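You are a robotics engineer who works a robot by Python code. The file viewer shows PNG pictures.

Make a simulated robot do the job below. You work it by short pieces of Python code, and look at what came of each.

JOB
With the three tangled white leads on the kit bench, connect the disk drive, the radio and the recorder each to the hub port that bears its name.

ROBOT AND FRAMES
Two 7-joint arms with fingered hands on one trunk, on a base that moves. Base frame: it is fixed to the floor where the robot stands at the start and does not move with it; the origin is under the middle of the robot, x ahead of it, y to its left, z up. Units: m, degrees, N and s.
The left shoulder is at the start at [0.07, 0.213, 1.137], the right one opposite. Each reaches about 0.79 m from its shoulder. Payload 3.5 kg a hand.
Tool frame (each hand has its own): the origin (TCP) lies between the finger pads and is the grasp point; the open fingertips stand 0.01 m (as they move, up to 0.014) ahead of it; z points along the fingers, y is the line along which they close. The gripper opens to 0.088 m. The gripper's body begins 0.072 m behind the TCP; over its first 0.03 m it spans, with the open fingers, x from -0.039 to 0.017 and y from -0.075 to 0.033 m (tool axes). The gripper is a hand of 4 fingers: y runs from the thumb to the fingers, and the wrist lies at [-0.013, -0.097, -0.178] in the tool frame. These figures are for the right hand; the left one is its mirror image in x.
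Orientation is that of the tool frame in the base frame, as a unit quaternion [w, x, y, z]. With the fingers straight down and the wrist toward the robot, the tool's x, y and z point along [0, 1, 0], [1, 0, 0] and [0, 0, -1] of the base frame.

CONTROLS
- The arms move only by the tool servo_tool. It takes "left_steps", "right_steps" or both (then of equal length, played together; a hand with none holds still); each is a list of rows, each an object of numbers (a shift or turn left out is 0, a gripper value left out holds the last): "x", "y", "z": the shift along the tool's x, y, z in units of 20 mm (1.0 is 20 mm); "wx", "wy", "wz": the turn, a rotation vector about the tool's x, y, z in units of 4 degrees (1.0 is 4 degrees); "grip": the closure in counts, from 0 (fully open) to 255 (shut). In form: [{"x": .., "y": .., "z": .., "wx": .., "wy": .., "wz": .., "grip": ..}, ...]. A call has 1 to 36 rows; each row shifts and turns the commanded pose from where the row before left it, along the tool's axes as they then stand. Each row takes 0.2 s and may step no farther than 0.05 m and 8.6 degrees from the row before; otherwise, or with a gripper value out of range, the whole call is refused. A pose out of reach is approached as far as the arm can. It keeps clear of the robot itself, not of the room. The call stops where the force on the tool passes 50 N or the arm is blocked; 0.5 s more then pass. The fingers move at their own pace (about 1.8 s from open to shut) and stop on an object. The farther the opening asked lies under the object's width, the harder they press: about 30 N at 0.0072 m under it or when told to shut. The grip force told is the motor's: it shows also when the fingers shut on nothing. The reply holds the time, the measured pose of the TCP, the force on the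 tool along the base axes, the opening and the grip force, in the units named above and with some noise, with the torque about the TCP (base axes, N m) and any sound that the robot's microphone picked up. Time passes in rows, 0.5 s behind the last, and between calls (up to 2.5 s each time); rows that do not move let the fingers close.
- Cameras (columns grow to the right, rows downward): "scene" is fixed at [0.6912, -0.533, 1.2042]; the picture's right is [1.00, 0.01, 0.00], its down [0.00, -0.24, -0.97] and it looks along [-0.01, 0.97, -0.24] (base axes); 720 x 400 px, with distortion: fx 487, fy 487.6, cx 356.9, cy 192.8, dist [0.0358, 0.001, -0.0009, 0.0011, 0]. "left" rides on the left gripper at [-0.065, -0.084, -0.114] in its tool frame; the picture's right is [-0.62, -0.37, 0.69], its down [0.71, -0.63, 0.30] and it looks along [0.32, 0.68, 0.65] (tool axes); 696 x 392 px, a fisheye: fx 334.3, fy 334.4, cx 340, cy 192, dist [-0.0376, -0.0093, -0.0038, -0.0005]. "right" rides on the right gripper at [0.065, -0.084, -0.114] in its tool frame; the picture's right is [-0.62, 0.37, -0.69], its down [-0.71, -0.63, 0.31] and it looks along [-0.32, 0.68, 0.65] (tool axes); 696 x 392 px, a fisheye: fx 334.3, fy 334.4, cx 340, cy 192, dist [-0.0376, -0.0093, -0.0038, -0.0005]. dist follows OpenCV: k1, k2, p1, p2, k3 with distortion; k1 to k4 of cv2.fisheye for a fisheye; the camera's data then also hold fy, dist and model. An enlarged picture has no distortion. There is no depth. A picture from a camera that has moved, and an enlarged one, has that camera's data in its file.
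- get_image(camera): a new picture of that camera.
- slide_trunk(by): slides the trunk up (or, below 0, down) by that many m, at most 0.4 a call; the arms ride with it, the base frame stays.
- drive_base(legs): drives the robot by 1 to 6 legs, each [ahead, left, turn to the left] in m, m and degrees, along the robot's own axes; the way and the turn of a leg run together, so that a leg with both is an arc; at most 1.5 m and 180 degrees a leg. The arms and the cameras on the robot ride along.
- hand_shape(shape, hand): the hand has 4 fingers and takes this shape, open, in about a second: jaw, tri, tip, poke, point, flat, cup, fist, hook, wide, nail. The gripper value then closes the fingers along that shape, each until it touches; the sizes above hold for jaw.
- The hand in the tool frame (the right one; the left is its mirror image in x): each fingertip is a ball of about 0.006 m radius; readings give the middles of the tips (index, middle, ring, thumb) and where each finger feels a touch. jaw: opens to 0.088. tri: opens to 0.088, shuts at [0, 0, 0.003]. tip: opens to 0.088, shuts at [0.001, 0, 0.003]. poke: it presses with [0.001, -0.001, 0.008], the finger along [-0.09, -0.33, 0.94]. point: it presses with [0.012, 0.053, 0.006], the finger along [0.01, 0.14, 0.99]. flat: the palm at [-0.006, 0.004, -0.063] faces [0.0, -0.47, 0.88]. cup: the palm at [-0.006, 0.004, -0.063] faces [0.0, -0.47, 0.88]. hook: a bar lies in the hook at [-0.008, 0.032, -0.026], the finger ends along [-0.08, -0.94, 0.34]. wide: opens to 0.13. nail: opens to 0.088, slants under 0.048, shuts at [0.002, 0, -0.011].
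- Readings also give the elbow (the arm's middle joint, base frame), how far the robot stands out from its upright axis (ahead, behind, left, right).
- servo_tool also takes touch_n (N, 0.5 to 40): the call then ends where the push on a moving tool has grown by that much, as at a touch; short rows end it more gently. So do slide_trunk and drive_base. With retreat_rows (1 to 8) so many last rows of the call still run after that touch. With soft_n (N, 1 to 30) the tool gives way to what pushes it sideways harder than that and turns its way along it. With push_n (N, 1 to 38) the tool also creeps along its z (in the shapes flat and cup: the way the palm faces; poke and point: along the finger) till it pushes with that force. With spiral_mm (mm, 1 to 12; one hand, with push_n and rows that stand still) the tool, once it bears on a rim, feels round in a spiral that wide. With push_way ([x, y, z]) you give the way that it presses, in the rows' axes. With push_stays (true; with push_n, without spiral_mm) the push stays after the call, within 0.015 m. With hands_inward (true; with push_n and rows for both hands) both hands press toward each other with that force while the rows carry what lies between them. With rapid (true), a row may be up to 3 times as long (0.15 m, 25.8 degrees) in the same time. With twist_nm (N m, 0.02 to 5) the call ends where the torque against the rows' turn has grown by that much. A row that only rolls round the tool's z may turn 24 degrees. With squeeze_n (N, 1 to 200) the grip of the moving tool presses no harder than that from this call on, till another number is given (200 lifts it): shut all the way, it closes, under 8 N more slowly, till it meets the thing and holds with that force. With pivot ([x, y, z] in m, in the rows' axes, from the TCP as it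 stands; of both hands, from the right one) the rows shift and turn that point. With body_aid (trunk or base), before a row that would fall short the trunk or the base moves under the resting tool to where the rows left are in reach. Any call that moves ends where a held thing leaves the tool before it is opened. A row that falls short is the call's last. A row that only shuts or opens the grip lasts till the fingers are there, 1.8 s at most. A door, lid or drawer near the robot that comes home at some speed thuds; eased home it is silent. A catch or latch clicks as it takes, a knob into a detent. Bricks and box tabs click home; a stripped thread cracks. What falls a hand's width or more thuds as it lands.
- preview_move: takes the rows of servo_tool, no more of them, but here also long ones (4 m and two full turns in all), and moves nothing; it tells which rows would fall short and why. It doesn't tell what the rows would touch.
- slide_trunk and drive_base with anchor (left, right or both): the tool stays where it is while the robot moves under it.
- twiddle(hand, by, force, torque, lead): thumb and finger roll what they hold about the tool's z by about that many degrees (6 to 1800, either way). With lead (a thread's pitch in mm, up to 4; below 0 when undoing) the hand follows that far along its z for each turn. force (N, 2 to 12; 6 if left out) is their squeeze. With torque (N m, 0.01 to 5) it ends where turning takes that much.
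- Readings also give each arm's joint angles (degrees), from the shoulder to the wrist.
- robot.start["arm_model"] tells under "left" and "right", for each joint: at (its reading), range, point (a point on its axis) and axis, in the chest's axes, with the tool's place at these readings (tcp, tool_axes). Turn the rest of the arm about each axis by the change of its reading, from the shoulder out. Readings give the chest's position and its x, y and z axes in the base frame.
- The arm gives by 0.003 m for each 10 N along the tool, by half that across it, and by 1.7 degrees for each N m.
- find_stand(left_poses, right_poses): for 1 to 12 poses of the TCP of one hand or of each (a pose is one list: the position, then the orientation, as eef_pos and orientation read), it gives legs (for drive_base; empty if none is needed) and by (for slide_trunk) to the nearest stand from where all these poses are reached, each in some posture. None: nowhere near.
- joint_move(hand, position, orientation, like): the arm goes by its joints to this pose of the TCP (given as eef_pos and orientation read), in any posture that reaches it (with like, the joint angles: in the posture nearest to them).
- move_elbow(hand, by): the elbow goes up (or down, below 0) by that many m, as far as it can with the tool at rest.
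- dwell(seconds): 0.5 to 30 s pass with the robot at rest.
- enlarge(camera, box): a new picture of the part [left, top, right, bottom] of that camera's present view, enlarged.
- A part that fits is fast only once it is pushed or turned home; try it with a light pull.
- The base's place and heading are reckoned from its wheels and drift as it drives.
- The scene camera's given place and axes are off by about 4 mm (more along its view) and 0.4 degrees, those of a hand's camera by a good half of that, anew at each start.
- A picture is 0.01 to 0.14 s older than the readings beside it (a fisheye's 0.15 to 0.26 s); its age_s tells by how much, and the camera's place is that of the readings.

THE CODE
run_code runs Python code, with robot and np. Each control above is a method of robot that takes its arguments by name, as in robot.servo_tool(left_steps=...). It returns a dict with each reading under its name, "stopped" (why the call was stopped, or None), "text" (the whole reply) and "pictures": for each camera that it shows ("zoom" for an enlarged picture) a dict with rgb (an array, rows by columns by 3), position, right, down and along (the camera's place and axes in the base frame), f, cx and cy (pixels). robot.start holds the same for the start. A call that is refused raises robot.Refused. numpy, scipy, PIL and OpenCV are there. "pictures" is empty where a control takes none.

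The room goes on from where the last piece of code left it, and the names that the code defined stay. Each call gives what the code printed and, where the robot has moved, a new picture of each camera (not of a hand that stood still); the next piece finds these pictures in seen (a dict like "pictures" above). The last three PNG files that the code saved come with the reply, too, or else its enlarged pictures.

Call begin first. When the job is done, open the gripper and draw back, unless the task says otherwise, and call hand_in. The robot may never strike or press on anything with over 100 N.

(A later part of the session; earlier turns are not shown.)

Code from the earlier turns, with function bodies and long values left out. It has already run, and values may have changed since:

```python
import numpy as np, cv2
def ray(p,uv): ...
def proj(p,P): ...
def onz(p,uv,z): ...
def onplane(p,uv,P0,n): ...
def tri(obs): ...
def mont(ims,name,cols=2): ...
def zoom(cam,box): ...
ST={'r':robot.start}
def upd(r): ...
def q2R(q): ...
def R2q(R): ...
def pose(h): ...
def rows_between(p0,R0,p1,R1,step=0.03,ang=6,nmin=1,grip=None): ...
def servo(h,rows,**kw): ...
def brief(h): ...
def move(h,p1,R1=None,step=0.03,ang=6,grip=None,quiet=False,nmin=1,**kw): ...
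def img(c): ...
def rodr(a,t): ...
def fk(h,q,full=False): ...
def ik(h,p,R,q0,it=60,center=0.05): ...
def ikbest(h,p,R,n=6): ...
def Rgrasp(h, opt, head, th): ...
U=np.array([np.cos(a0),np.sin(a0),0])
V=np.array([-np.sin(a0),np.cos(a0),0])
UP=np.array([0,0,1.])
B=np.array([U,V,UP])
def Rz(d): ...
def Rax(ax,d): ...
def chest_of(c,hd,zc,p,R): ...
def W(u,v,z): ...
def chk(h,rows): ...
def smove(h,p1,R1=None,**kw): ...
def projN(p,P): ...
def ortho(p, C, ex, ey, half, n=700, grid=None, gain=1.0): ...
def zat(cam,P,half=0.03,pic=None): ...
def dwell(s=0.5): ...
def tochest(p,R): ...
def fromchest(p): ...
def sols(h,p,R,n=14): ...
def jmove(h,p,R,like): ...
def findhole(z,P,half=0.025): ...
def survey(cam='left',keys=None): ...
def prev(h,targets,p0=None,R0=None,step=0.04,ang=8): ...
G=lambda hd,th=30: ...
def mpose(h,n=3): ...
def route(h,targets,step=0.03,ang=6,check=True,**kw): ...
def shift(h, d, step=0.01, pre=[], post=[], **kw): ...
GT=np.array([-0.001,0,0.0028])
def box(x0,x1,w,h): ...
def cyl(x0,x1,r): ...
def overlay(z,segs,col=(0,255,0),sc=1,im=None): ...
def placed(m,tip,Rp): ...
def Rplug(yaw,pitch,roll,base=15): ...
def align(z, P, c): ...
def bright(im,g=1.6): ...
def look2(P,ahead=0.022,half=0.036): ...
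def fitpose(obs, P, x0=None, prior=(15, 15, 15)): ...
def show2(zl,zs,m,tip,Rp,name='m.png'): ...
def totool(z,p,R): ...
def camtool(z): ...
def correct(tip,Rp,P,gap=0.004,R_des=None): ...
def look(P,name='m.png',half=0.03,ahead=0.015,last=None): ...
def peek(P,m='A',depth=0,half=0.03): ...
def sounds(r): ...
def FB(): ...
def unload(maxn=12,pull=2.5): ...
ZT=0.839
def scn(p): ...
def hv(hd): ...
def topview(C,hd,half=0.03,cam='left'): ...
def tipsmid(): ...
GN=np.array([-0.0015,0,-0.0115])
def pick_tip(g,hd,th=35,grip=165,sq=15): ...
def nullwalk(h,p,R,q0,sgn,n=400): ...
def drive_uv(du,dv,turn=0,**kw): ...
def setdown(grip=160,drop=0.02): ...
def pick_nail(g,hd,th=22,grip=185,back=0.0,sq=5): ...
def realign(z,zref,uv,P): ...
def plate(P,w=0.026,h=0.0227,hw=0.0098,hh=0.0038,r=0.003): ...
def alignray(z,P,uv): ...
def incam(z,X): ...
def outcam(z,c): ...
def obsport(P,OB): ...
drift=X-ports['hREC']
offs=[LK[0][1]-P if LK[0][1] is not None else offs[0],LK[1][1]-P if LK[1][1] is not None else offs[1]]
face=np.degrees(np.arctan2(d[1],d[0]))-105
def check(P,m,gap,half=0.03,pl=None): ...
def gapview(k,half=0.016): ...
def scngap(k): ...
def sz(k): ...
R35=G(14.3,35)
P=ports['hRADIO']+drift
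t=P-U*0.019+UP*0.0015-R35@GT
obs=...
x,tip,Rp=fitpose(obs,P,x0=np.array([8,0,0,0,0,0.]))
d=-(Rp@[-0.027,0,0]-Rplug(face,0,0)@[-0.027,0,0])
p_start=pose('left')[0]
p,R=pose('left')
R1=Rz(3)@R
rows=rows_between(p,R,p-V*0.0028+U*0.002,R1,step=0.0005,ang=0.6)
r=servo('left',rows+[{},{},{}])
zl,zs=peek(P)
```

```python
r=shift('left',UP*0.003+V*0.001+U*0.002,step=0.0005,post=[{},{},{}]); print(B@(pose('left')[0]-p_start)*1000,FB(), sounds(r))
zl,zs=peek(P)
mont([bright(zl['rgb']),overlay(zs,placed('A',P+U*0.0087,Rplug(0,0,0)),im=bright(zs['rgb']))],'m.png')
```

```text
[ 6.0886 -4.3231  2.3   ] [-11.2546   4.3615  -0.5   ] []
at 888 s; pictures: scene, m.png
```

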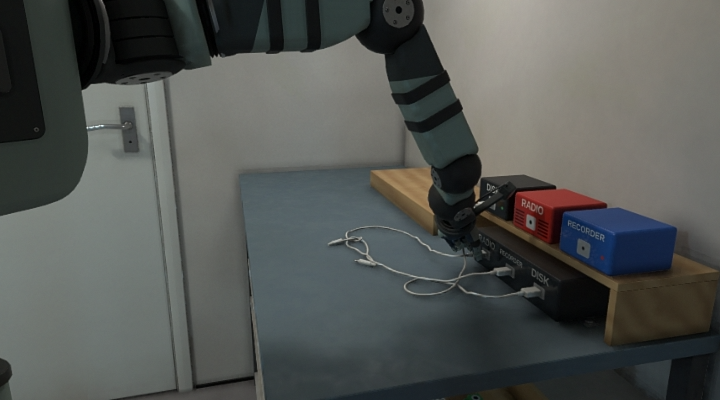

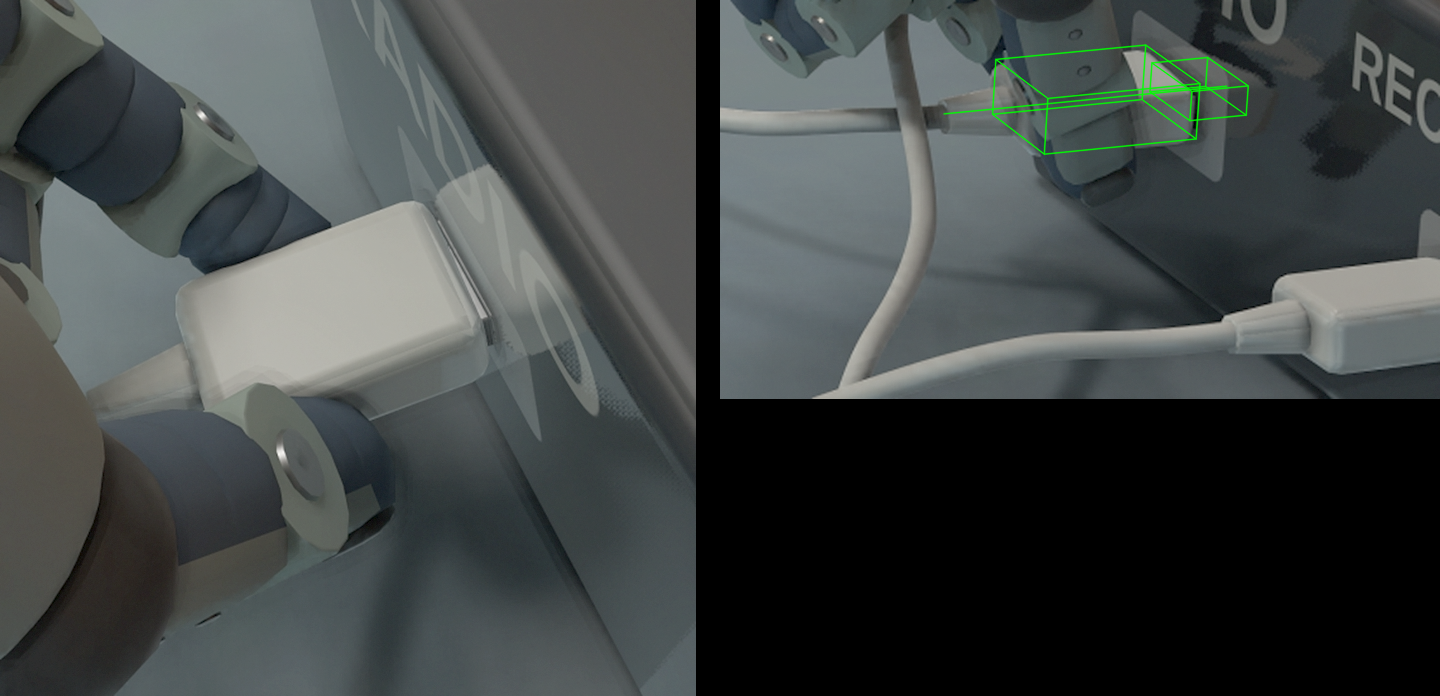

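```python
p,R=pose('left'); pts=[p+U*0.003,p+U*0.006-V*0.001,p+U*0.007+UP*0.0012-V*0.001,p+U*0.007-UP*0.0012-V*0.001,p+U*0.007+UP*0.001-V*0.001,p+U*0.007-V*0.001]
rows=[];q=p
for x_ in pts: rows+=rows_between(q,R,x_,R,step=0.0008); q=x_
r=servo('left',rows+[{},{},{}]); print(B@(pose('left')[0]-p_start)*1000,FB(), sounds(r))
zl,zs=peek(P)
mont([bright(zl['rgb']),overlay(zs,placed('A',P+U*0.0087,Rplug(0,0,0)),im=bright(zs['rgb']))],'m.png')
```

```text
[10.4043 -4.4443  3.1   ] [-12.7622   4.1443   1.9   ] []
at 895 s; pictures: scene, left, m.png
```

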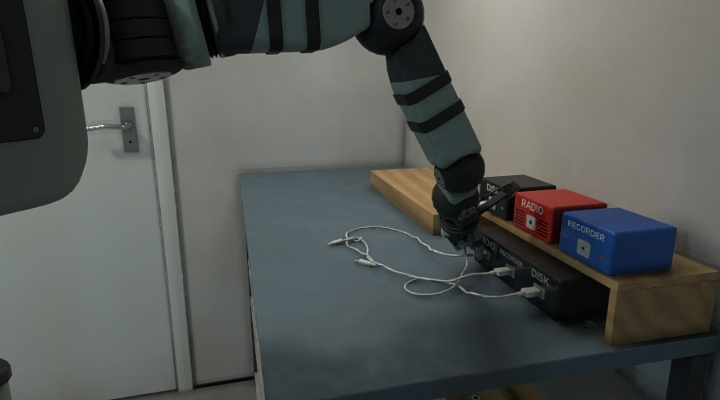

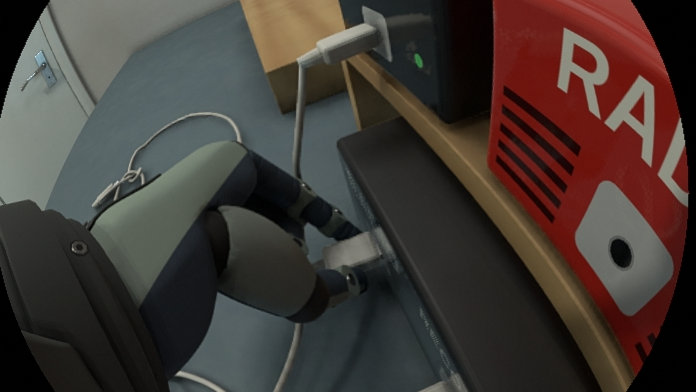

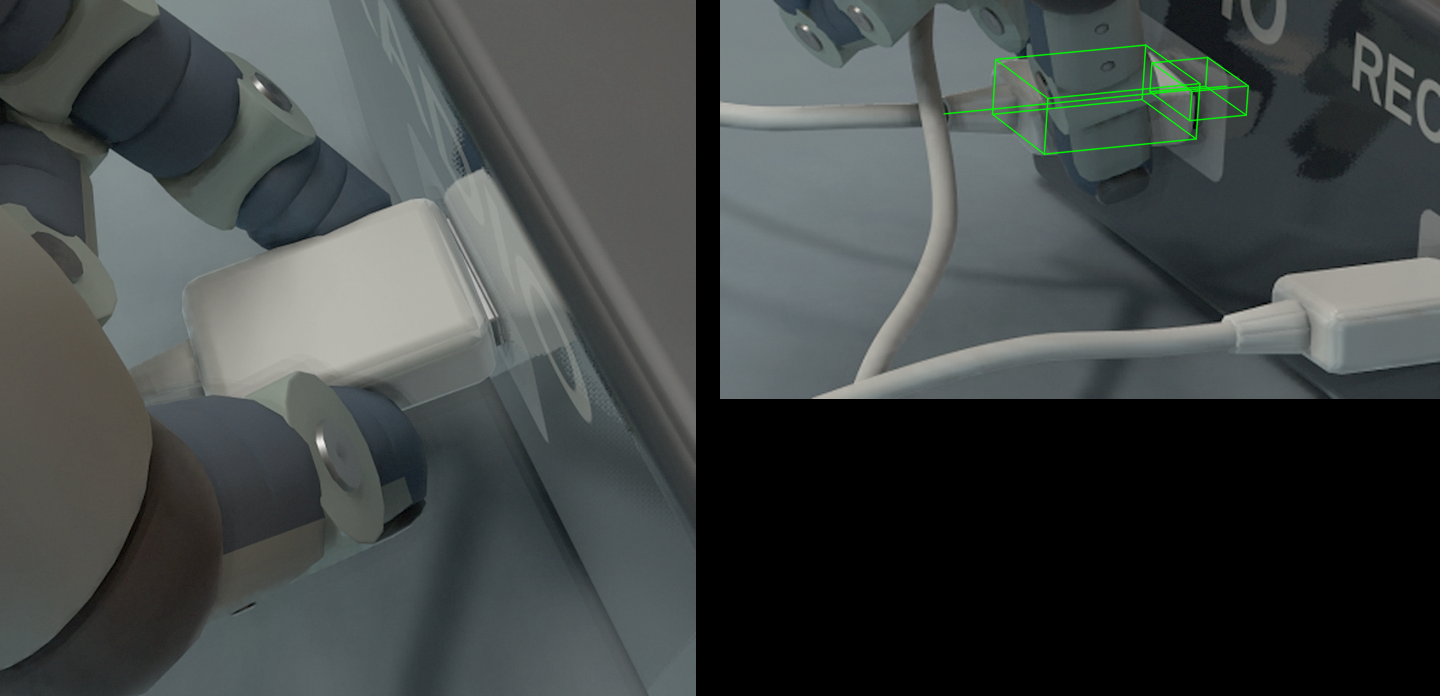

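```python
shift('left',V*0.002,step=0.001)
for i in range(9):
    if FB()[0]>-1.5: break
    shift('left',-U*(0.002 if FB()[0]<-4 else 0.001)+V*0.0004*np.sign(FB()[1])*(abs(FB()[1])>1),step=0.001,post=[{},{}])
print(FB())
servo('left',[{'grip':170}]); dwell()
zl,zs=peek(P); k1=bright(zl['rgb'])
p,R=pose('left')
t=P-U*0.036+UP*0.001-R35@GT
route('left',[(t,R35)],step=0.003,touch_n=3)
servo('left',[{'grip':222},{},{}],squeeze_n=5); brief('left'); print(ST['r']['left_fingertips'],ST['r'].get('left_touch'))
zl,zs=peek(P,half=0.036)
mont([k1,bright(zl['rgb']),bright(zs['rgb'])],'m.png')
```

```text
[-0.5347 -0.0638  0.4   ]
[1] every row is in reach
left t 911.2 pos [0.8754 0.2886 0.8718] F [-0.2, -0.3, 1.1] open 0.0305 gf 0.0 stop None
  err [ 0.8 -0.4  1.1] 0.18 [108.3, 43.9, -9.9, 89.9, 40.5, 19.3, 101.2]
left t 913.0 pos [0.8754 0.2886 0.8718] F [-0.3, -0.4, 0.4] open 0.0127 gf 0.1 stop None
[[-0.0011, 0.0124, 0.0039], [0.0074, -0.0026, -0.0386], [0.0209, -0.0055, -0.0458], [0.0003, -0.0118, 0.0018]] None
at 914 s; pictures: scene, left, m.png
```

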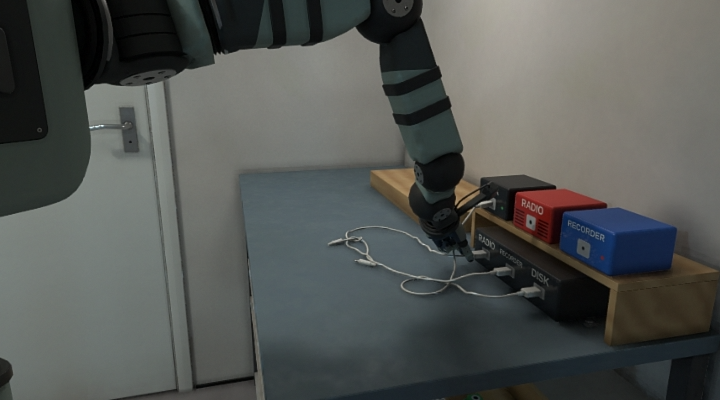

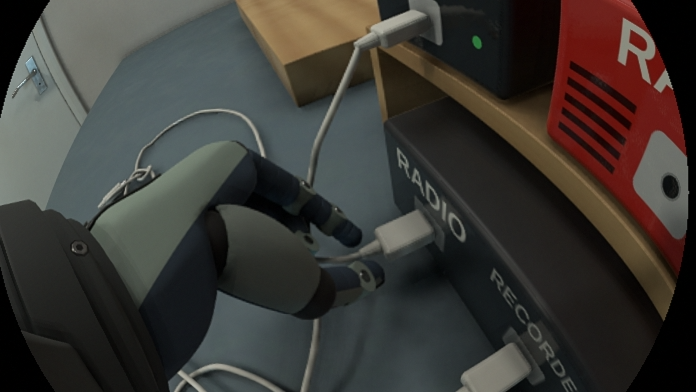

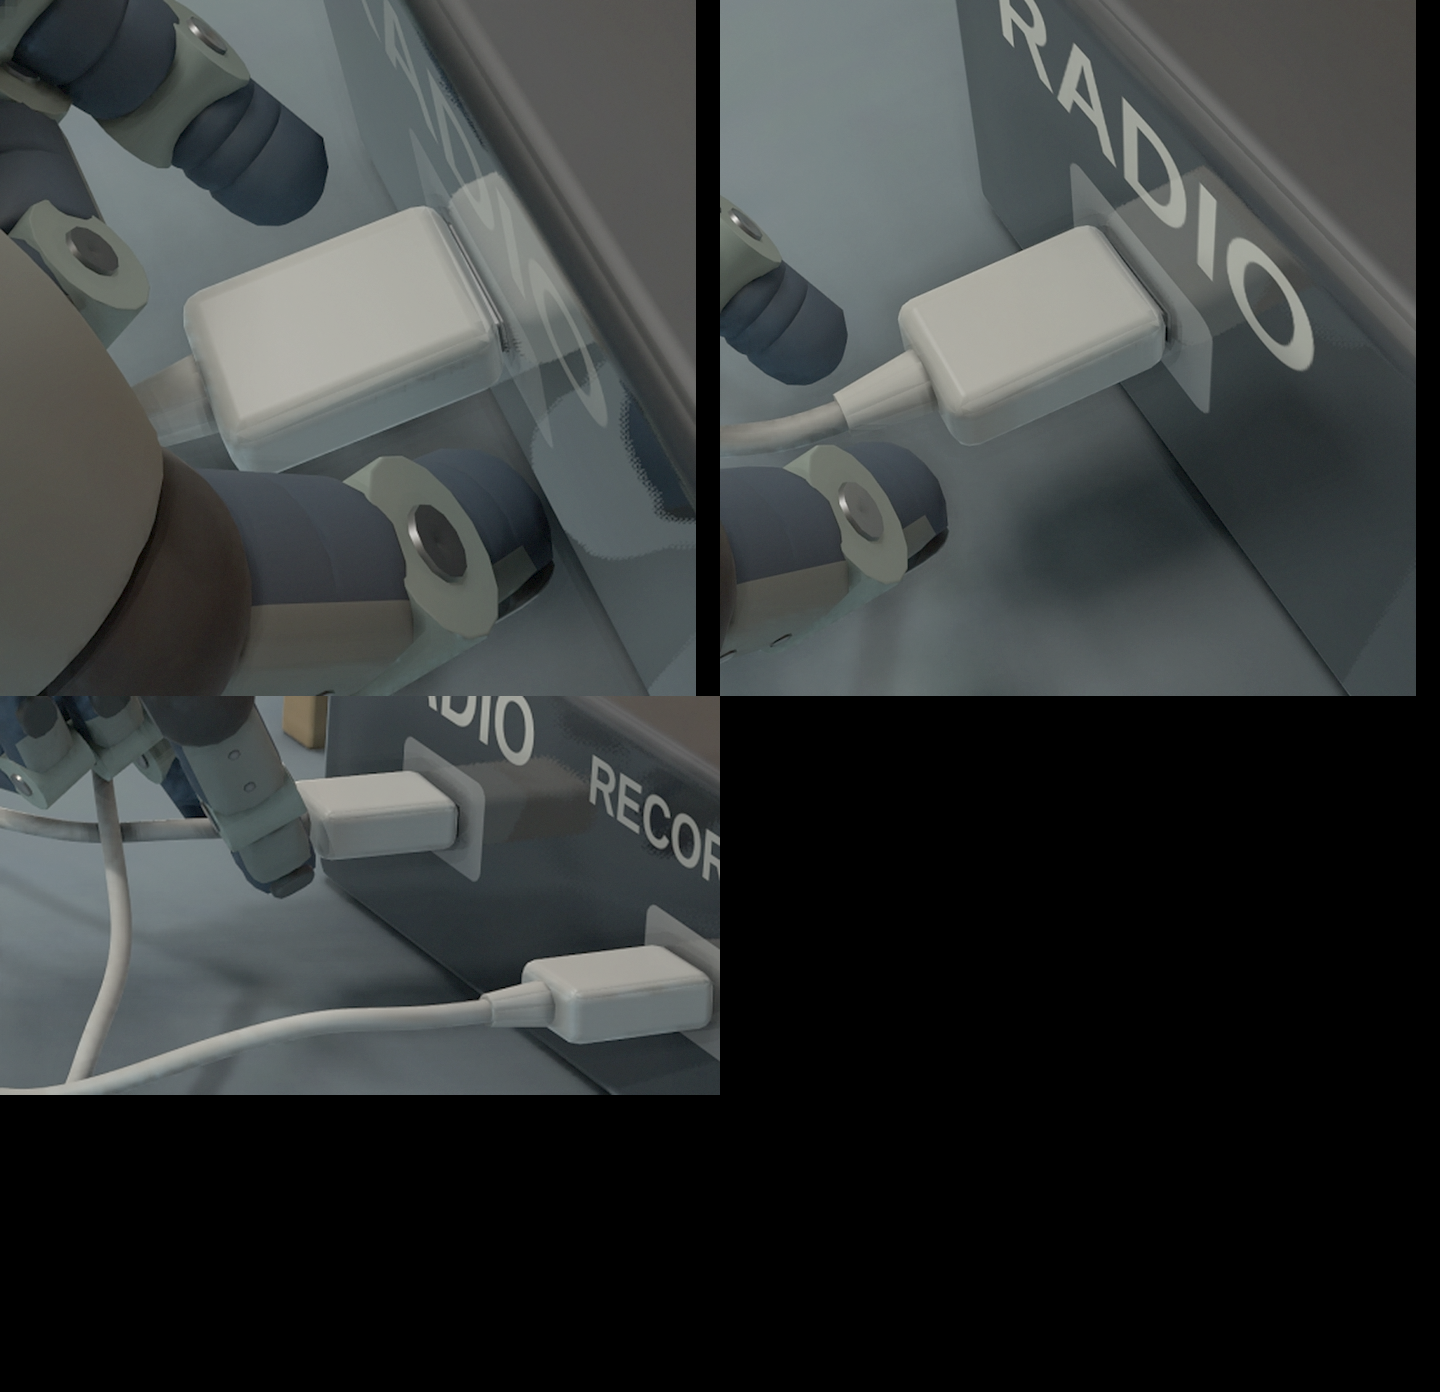

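```python
shift('left',U*0.004,step=0.001)
servo('left',[{'grip':255},{},{},{},{}],squeeze_n=8); brief('left'); print(ST['r'].get('left_touch'))
p_start=pose('left')[0]
r=shift('left',U*0.016,step=0.0007,touch_n=15); brief('left'); print(B@(pose('left')[0]-p_start)*1000,FB(), sounds(r))
zl,zs=peek(P)
mont([bright(zl['rgb']),overlay(zs,placed('A',P+U*0.0087,Rplug(0,0,0)),im=bright(zs['rgb']))],'m.png')
```

```text
left t 919.8 pos [0.8787 0.2888 0.8711] F [-2.4, 0.0, 0.0] open 0.0001 gf 7.9 stop None
[[-0.0017, 0.0019, 0.0039], None, None, [-0.0015, -0.0041, 0.0023]]
left t 924.6 pos [0.881  0.29   0.8718] F [-5.5, -2.3, -0.5] open 0.0001 gf 8.3 stop stopped in row 20 (left hand): the force on the tool changed by as much as was asked; the commanded pose now lies on the row's line, as far along as the tool got
[2.5322 0.5638 0.7   ] [-5.9079 -0.7981 -0.5   ] []
at 925 s; pictures: scene, left, m.png
```

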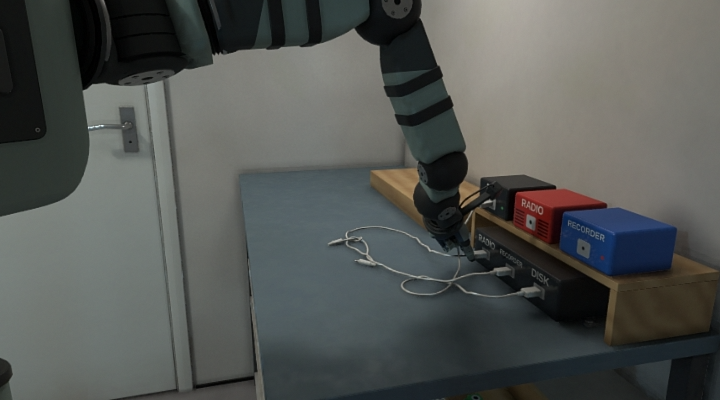

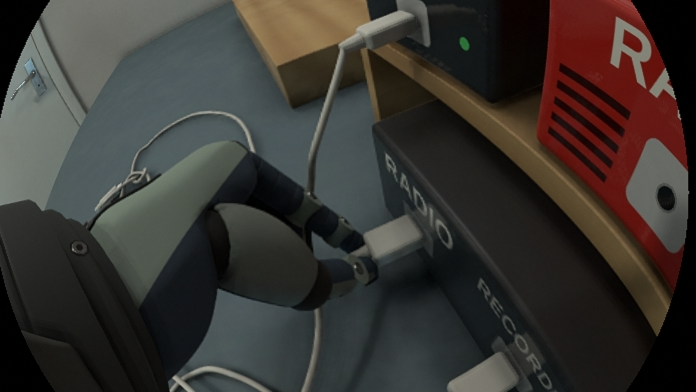

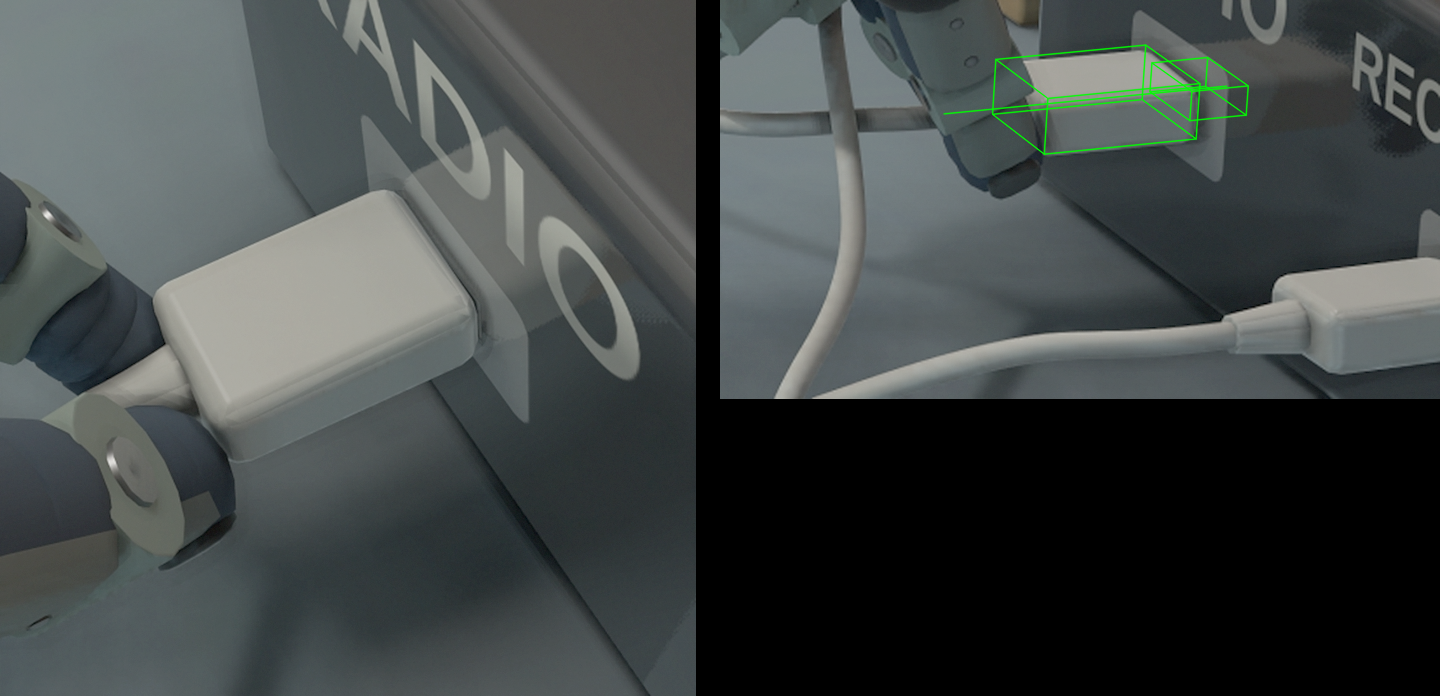

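```python
shift('left',-U*0.002,step=0.001)
servo('left',[{'grip':165}])
p,R=pose('left')
route('left',[(p+UP*0.028+U*0.008,R),(p+U*0.008+UP*0.03-V*0.08,R),(p-U*0.07+UP*0.10-V*0.09,R),(W(0.78,0.02,1.0),G(40,25))],step=0.008,ang=3)
route('left',[(W(0.76,0.10,1.0),G(65,20))])
L=img('left'); zt=zat('left',W(0.76,0.24,ZT),0.11,L)
mont([bright(ortho(L,W(0.78,0.2,ZT+0.003),-V,U,0.2,grid=0.05),1.2),bright(zt['rgb'],1.2)],'m.png')
```

```text
[1, 4, 7, 11] every row is in reach
left t 940.1 pos [0.7473 0.2158 0.9993] F [-0.2, 1.4, 0.0] open 0.0313 gf 0.0 stop None
  err [-0.9 -5.4 -0.7] 0.48 [142.4, 36.6, -10.8, 121.6, 65.0, -8.1, 122.0]
[4] every row is in reach
left t 943.0 pos [0.7055 0.2938 1.0006] F [-1.3, 1.3, 0.1] open 0.0313 gf 0.0 stop None
  err [-2.7  0.5  0.6] 0.21 [148.8, 45.3, -25.2, 107.2, 65.6, -24.1, 116.4]
at 943 s; pictures: scene, left, m.png
```

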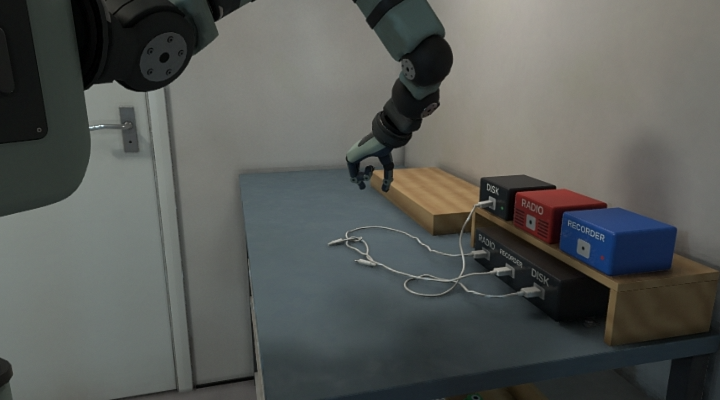

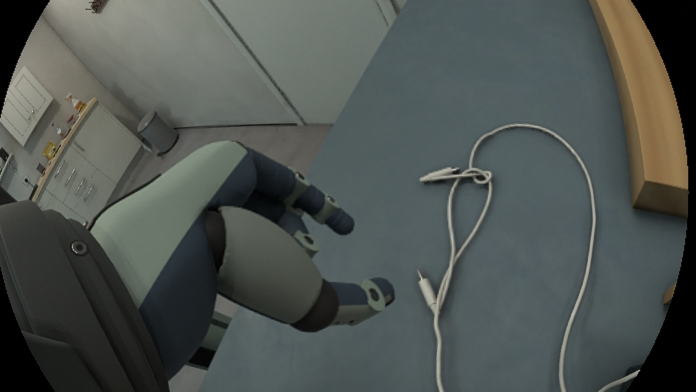

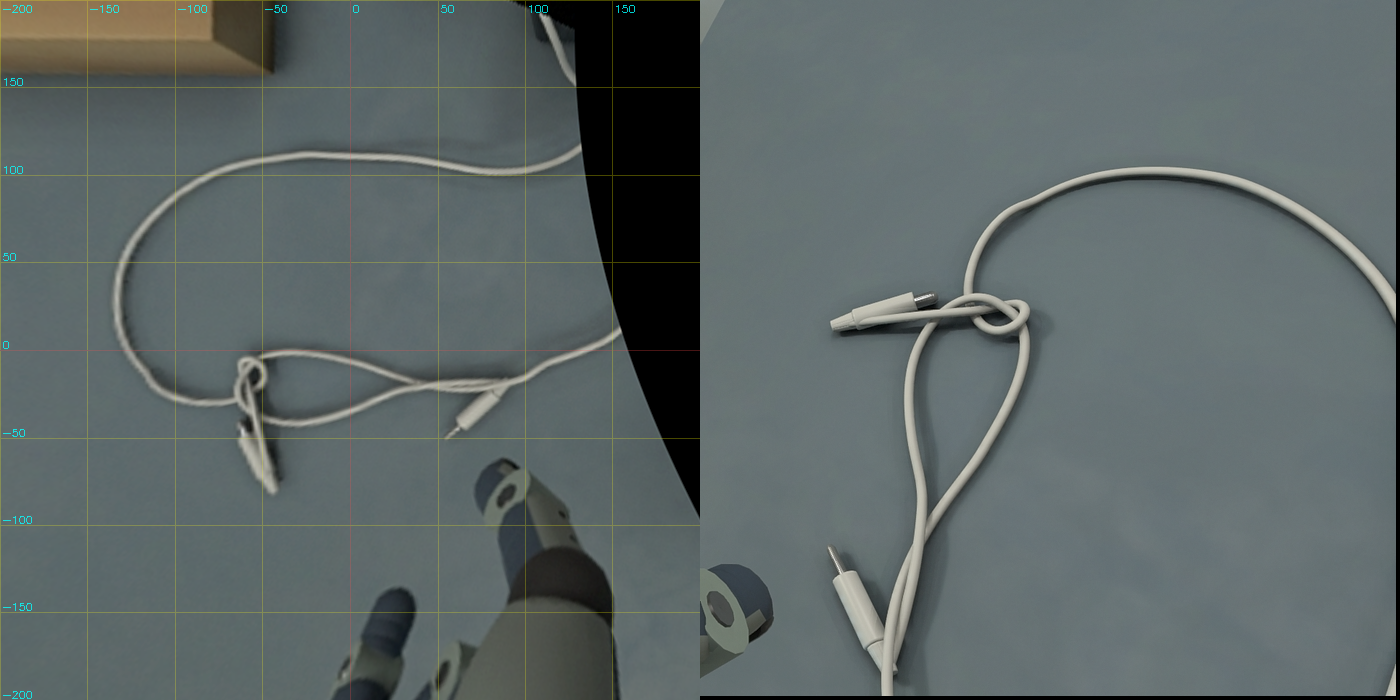

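```python
print(GN,GT,drift,offs)
from PIL import Image
a=img('scene'); b=img('left')
Image.fromarray(a['rgb']).resize((1440,800)).save('s.png'); Image.fromarray(b['rgb']).resize((1392,784)).save('l.png')
```

```text
[-0.0015  0.     -0.0115] [-0.001   0.      0.0028] [-0.0038 -0.0147  0.    ] [array([ 0.    , -0.0001, -0.0014]), array([-0.0005,  0.0018,  0.014 ])]
at 946 s; pictures: s.png, l.png
```

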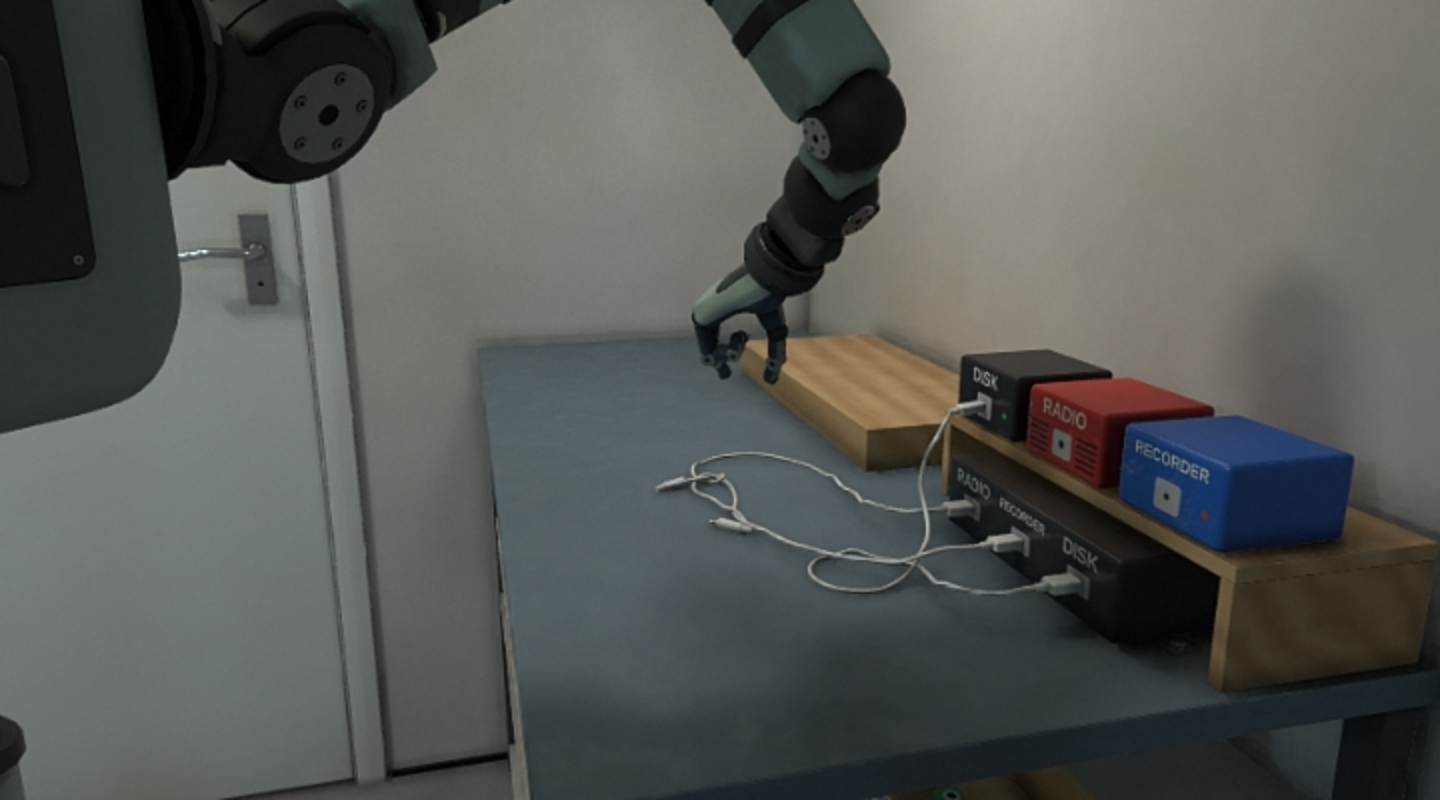

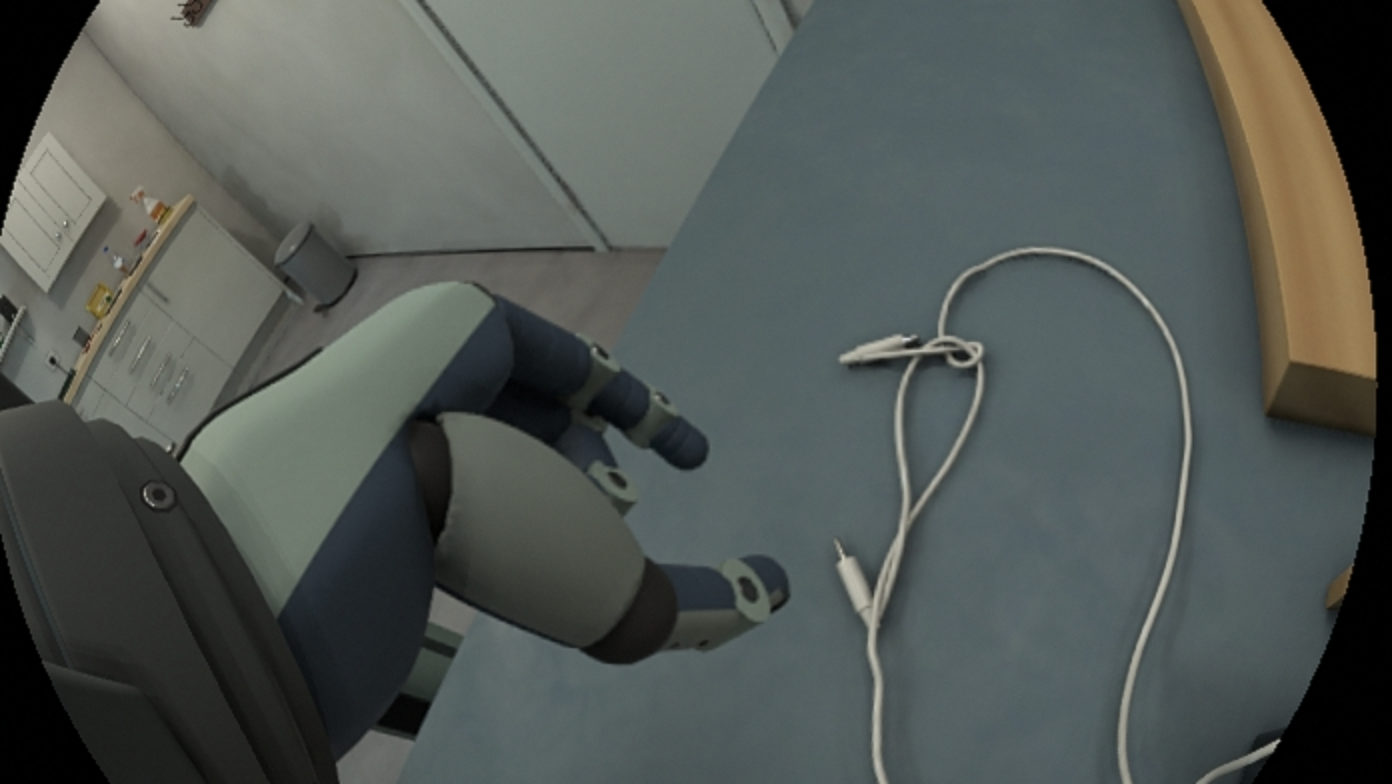

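```python
route('left',[(W(0.715,0.225,0.93),G(45,22))],step=0.02)
upd(robot.hand_shape(shape='nail',hand='left')); servo('left',[{'grip':150}]); dwell()
C=W(0.74,0.25,ZT+0.004)
t1=topview(C,15,0.055)
z=zat('left',C,0.06); zs=zat('scene',C,0.06)
mont([t1,bright(z['rgb'],1.3),bright(zs['rgb'],1.4)],'m.png')
```

```text
[4] every row is in reach
left t 951.0 pos [0.6347 0.4027 0.9314] F [0.7, -0.4, -0.4] open 0.0313 gf 0.1 stop None
  err [2.3 0.3 1.4] 0.35 [149.2, 53.7, -54.1, 113.2, 38.4, 9.6, 101.3]
at 956 s; pictures: scene, left, m.png
```

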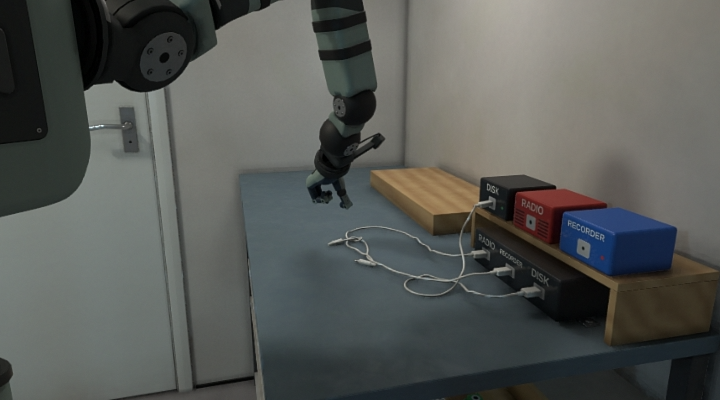

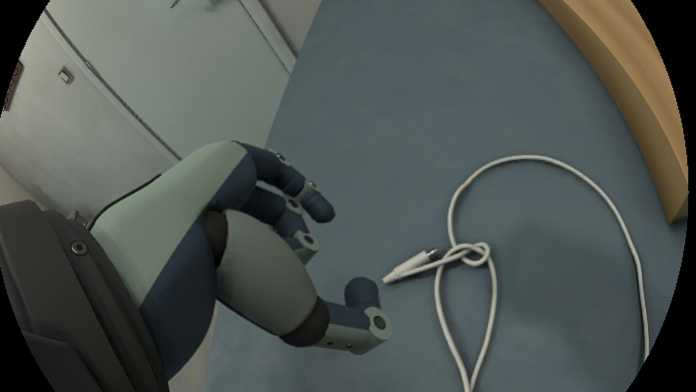

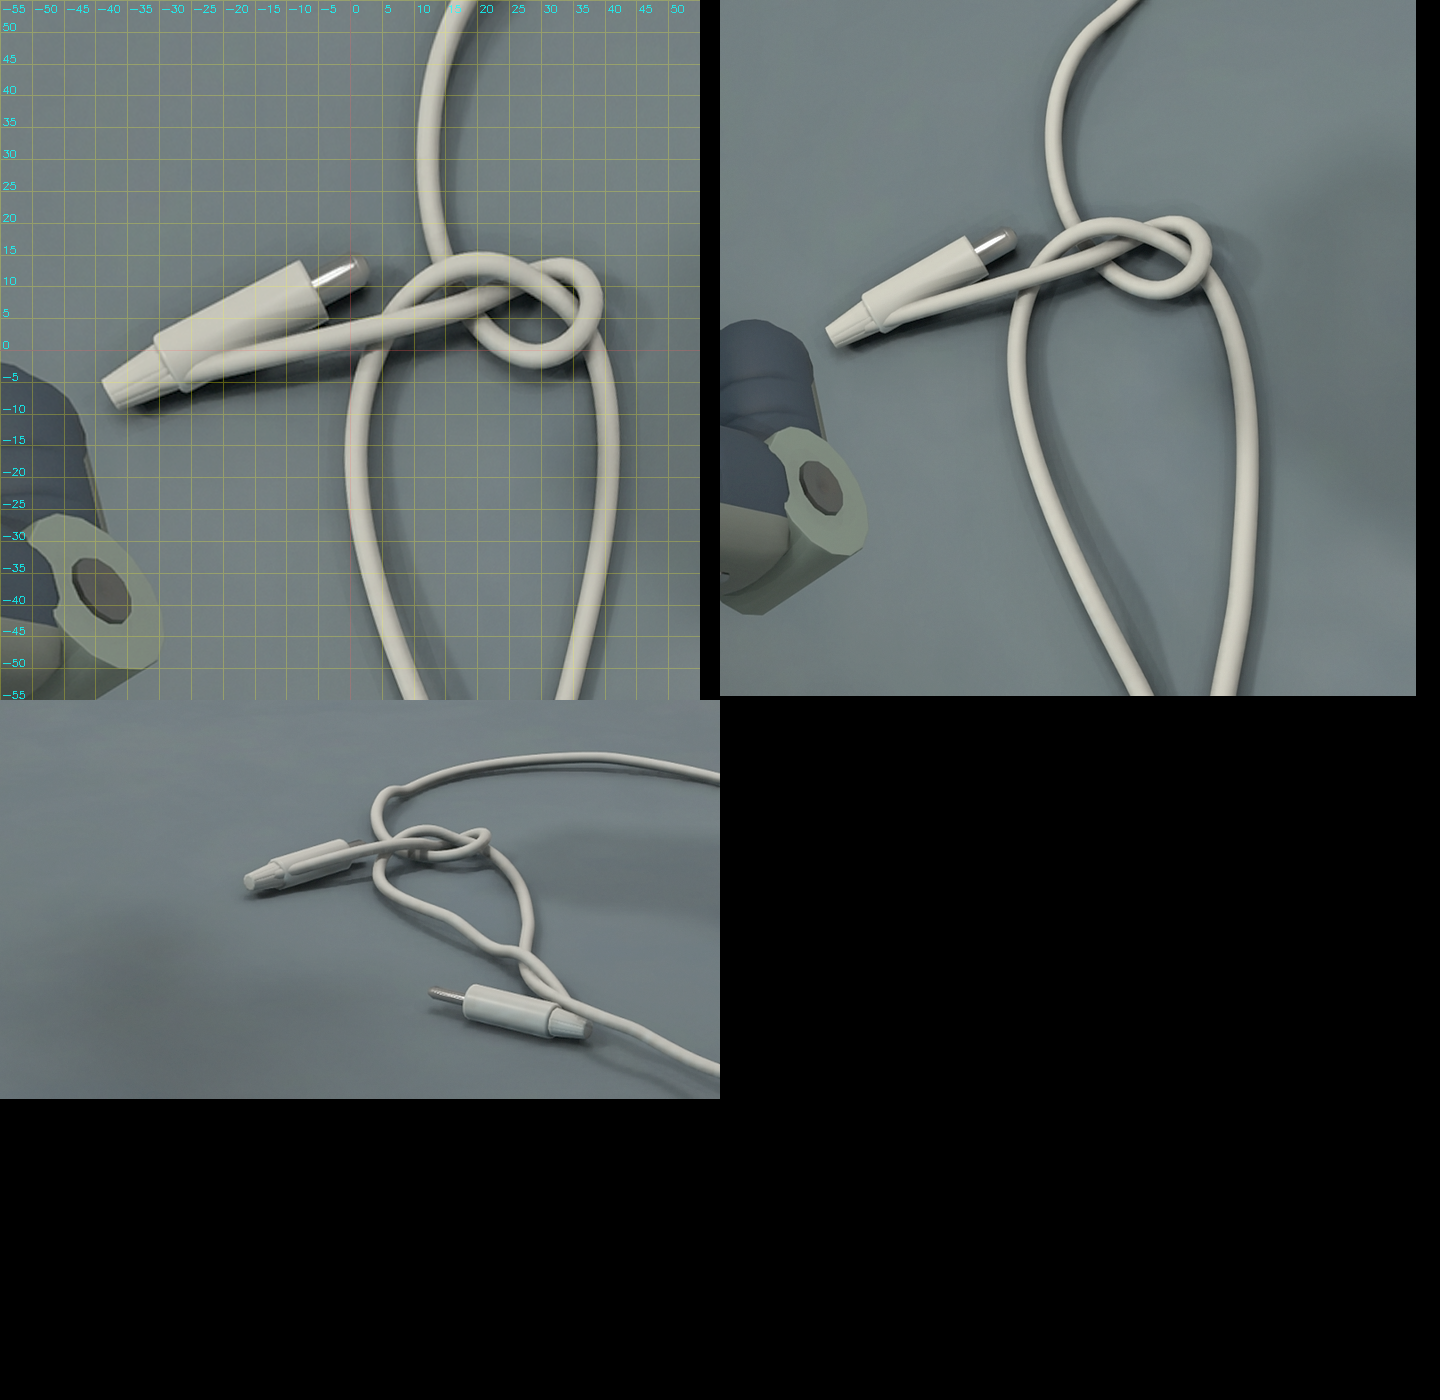

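```python
def pick2(g,hd,th=22,grip=185,sq=5,lift=0.02):
    R=G(hd,th)
    route('left',[(np.array([g[0],g[1],0.89]),R)],step=0.015)
    if ST['r']['left_shape']!='nail': upd(robot.hand_shape(shape='nail',hand='left'))
    servo('left',[{'grip':grip}])
    t=np.array([g[0],g[1],ZT+0.022])-R@GN
    route('left',[(t,R)],step=0.015)
    p,_=pose('left'); shift('left',[t[0]-p[0],t[1]-p[1],-0.005])
    r=shift('left',[0,0,-0.018],step=0.0008,touch_n=3); brief('left')
    k1=[bright(zat('left',g,0.035)['rgb'],1.3),bright(zat('scene',g+UP*0.01,0.035)['rgb'],1.3)]
    return k1
def close2(g,k1,sq=5,lift=0.02):
    p,R=pose('left'); d=R.T@np.array([0,0,-1.])
    r=servo('left',[{'grip':255}]+[{}]*6,squeeze_n=sq,push_n=2,push_way=[float(x) for x in d]); brief('left')
    shift('left',[0,0,lift],step=0.005); dwell(); brief('left'); print(ST['r']['left_fingertips'],ST['r'].get('left_touch'))
    g2=g+UP*lift
    mont(k1+[bright(zat('left',g2,0.035)['rgb'],1.3),bright(zat('scene',g2+UP*0.008,0.035)['rgb'],1.3)],'m.png')
g=C+U*(-0.0212)+V*0.0018
k1=pick2(g,42)
mont(k1,'m.png')
```

```text
[2] every row is in reach
left t 960.5 pos [0.63   0.4308 0.8879] F [0.2, 0.7, -0.3] open 0.0371 gf 0.0 stop None
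  err [ 0.9  1.5 -2.1] 0.43 [145.2, 62.4, -54.4, 105.1, 33.8, 14.3, 95.7]
[1] every row is in reach
left t 964.3 pos [0.6294 0.4323 0.8505] F [0.3, -1.0, 0.1] open 0.0246 gf 0.0 stop None
  err [-1.9  1.1  0.7] 0.29 [141.0, 70.4, -46.5, 99.2, 38.5, 17.2, 94.2]
left t 968.4 pos [0.6316 0.4313 0.8351] F [-0.5, 0.2, -0.4] open 0.0245 gf 0.1 stop stopped in row 14 (left hand): the force on the tool changed by as much as was asked; the commanded pose now lies on the row's line, as far along as the tool got
at 969 s; pictures: scene, left, m.png
```

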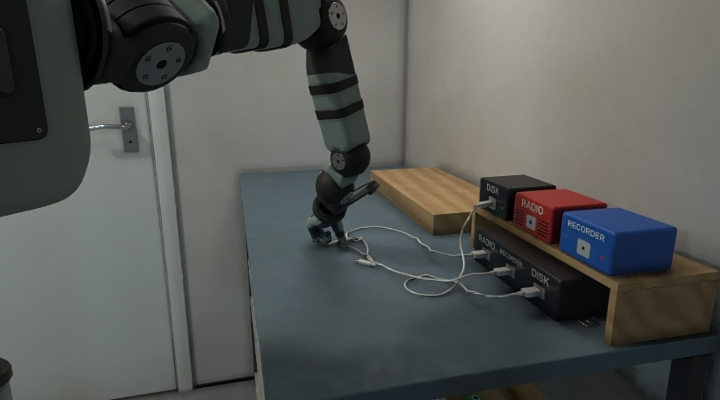

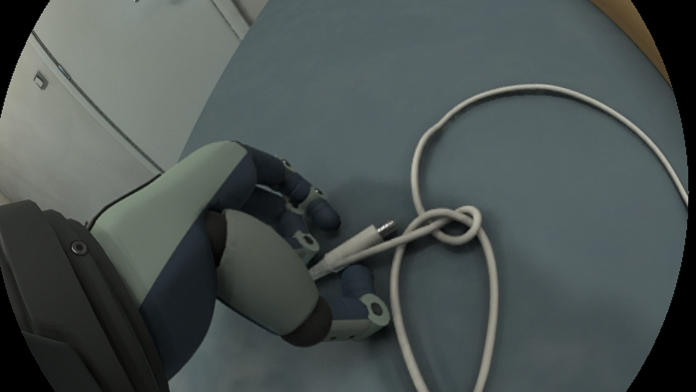

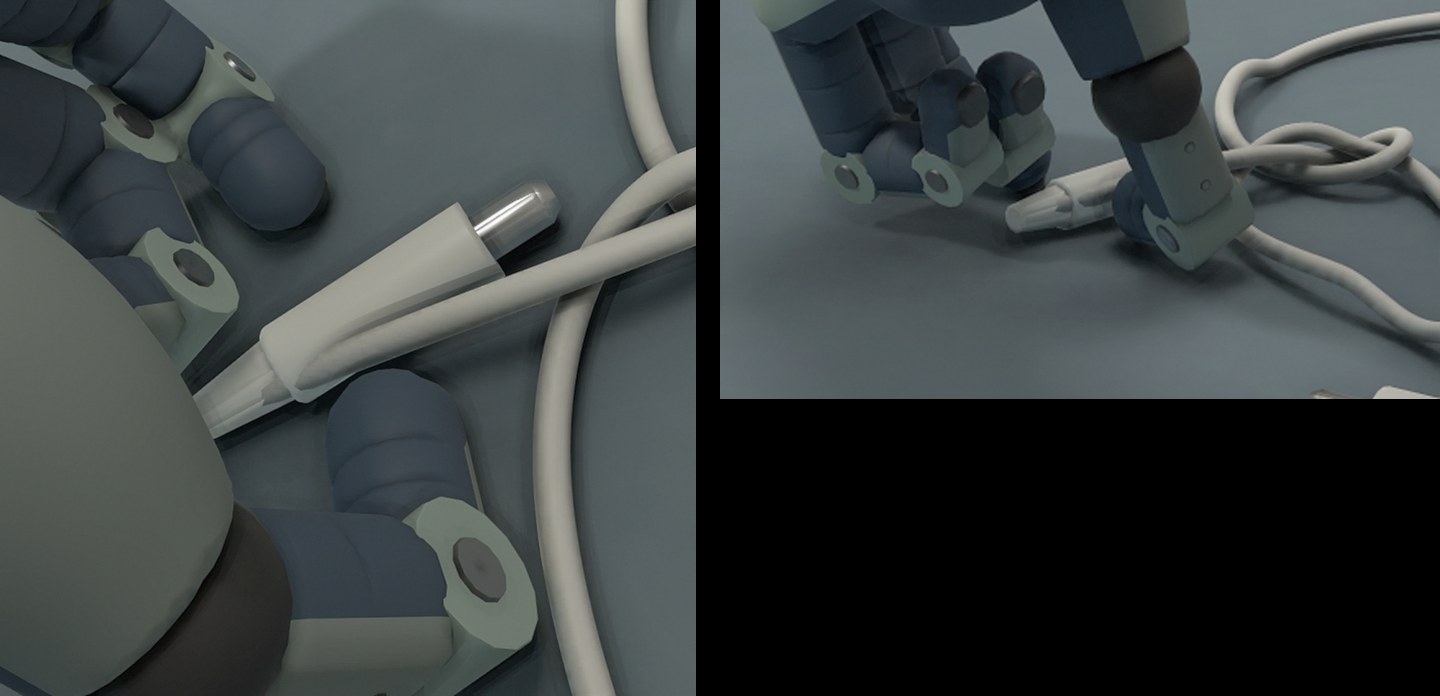

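```python
close2(g,k1,sq=5,lift=0.02)
```

```text
left t 973.9 pos [0.6297 0.4316 0.8372] F [-0.2, 0.2, 2.3] open 0.0051 gf 3.3 stop None
left t 976.0 pos [0.6313 0.4331 0.8534] F [-0.2, 0.2, -0.2] open 0.0051 gf 2.8 stop None
[[-0.0029, 0.0082, -0.0103], [0.007, -0.0035, -0.0454], [0.02, -0.0048, -0.0501], [-0.0015, -0.0099, -0.0123]] [[-0.0011, 0.004, -0.0082], None, None, [-0.001, -0.0053, -0.008]]
at 977 s; pictures: scene, left, m.png
```

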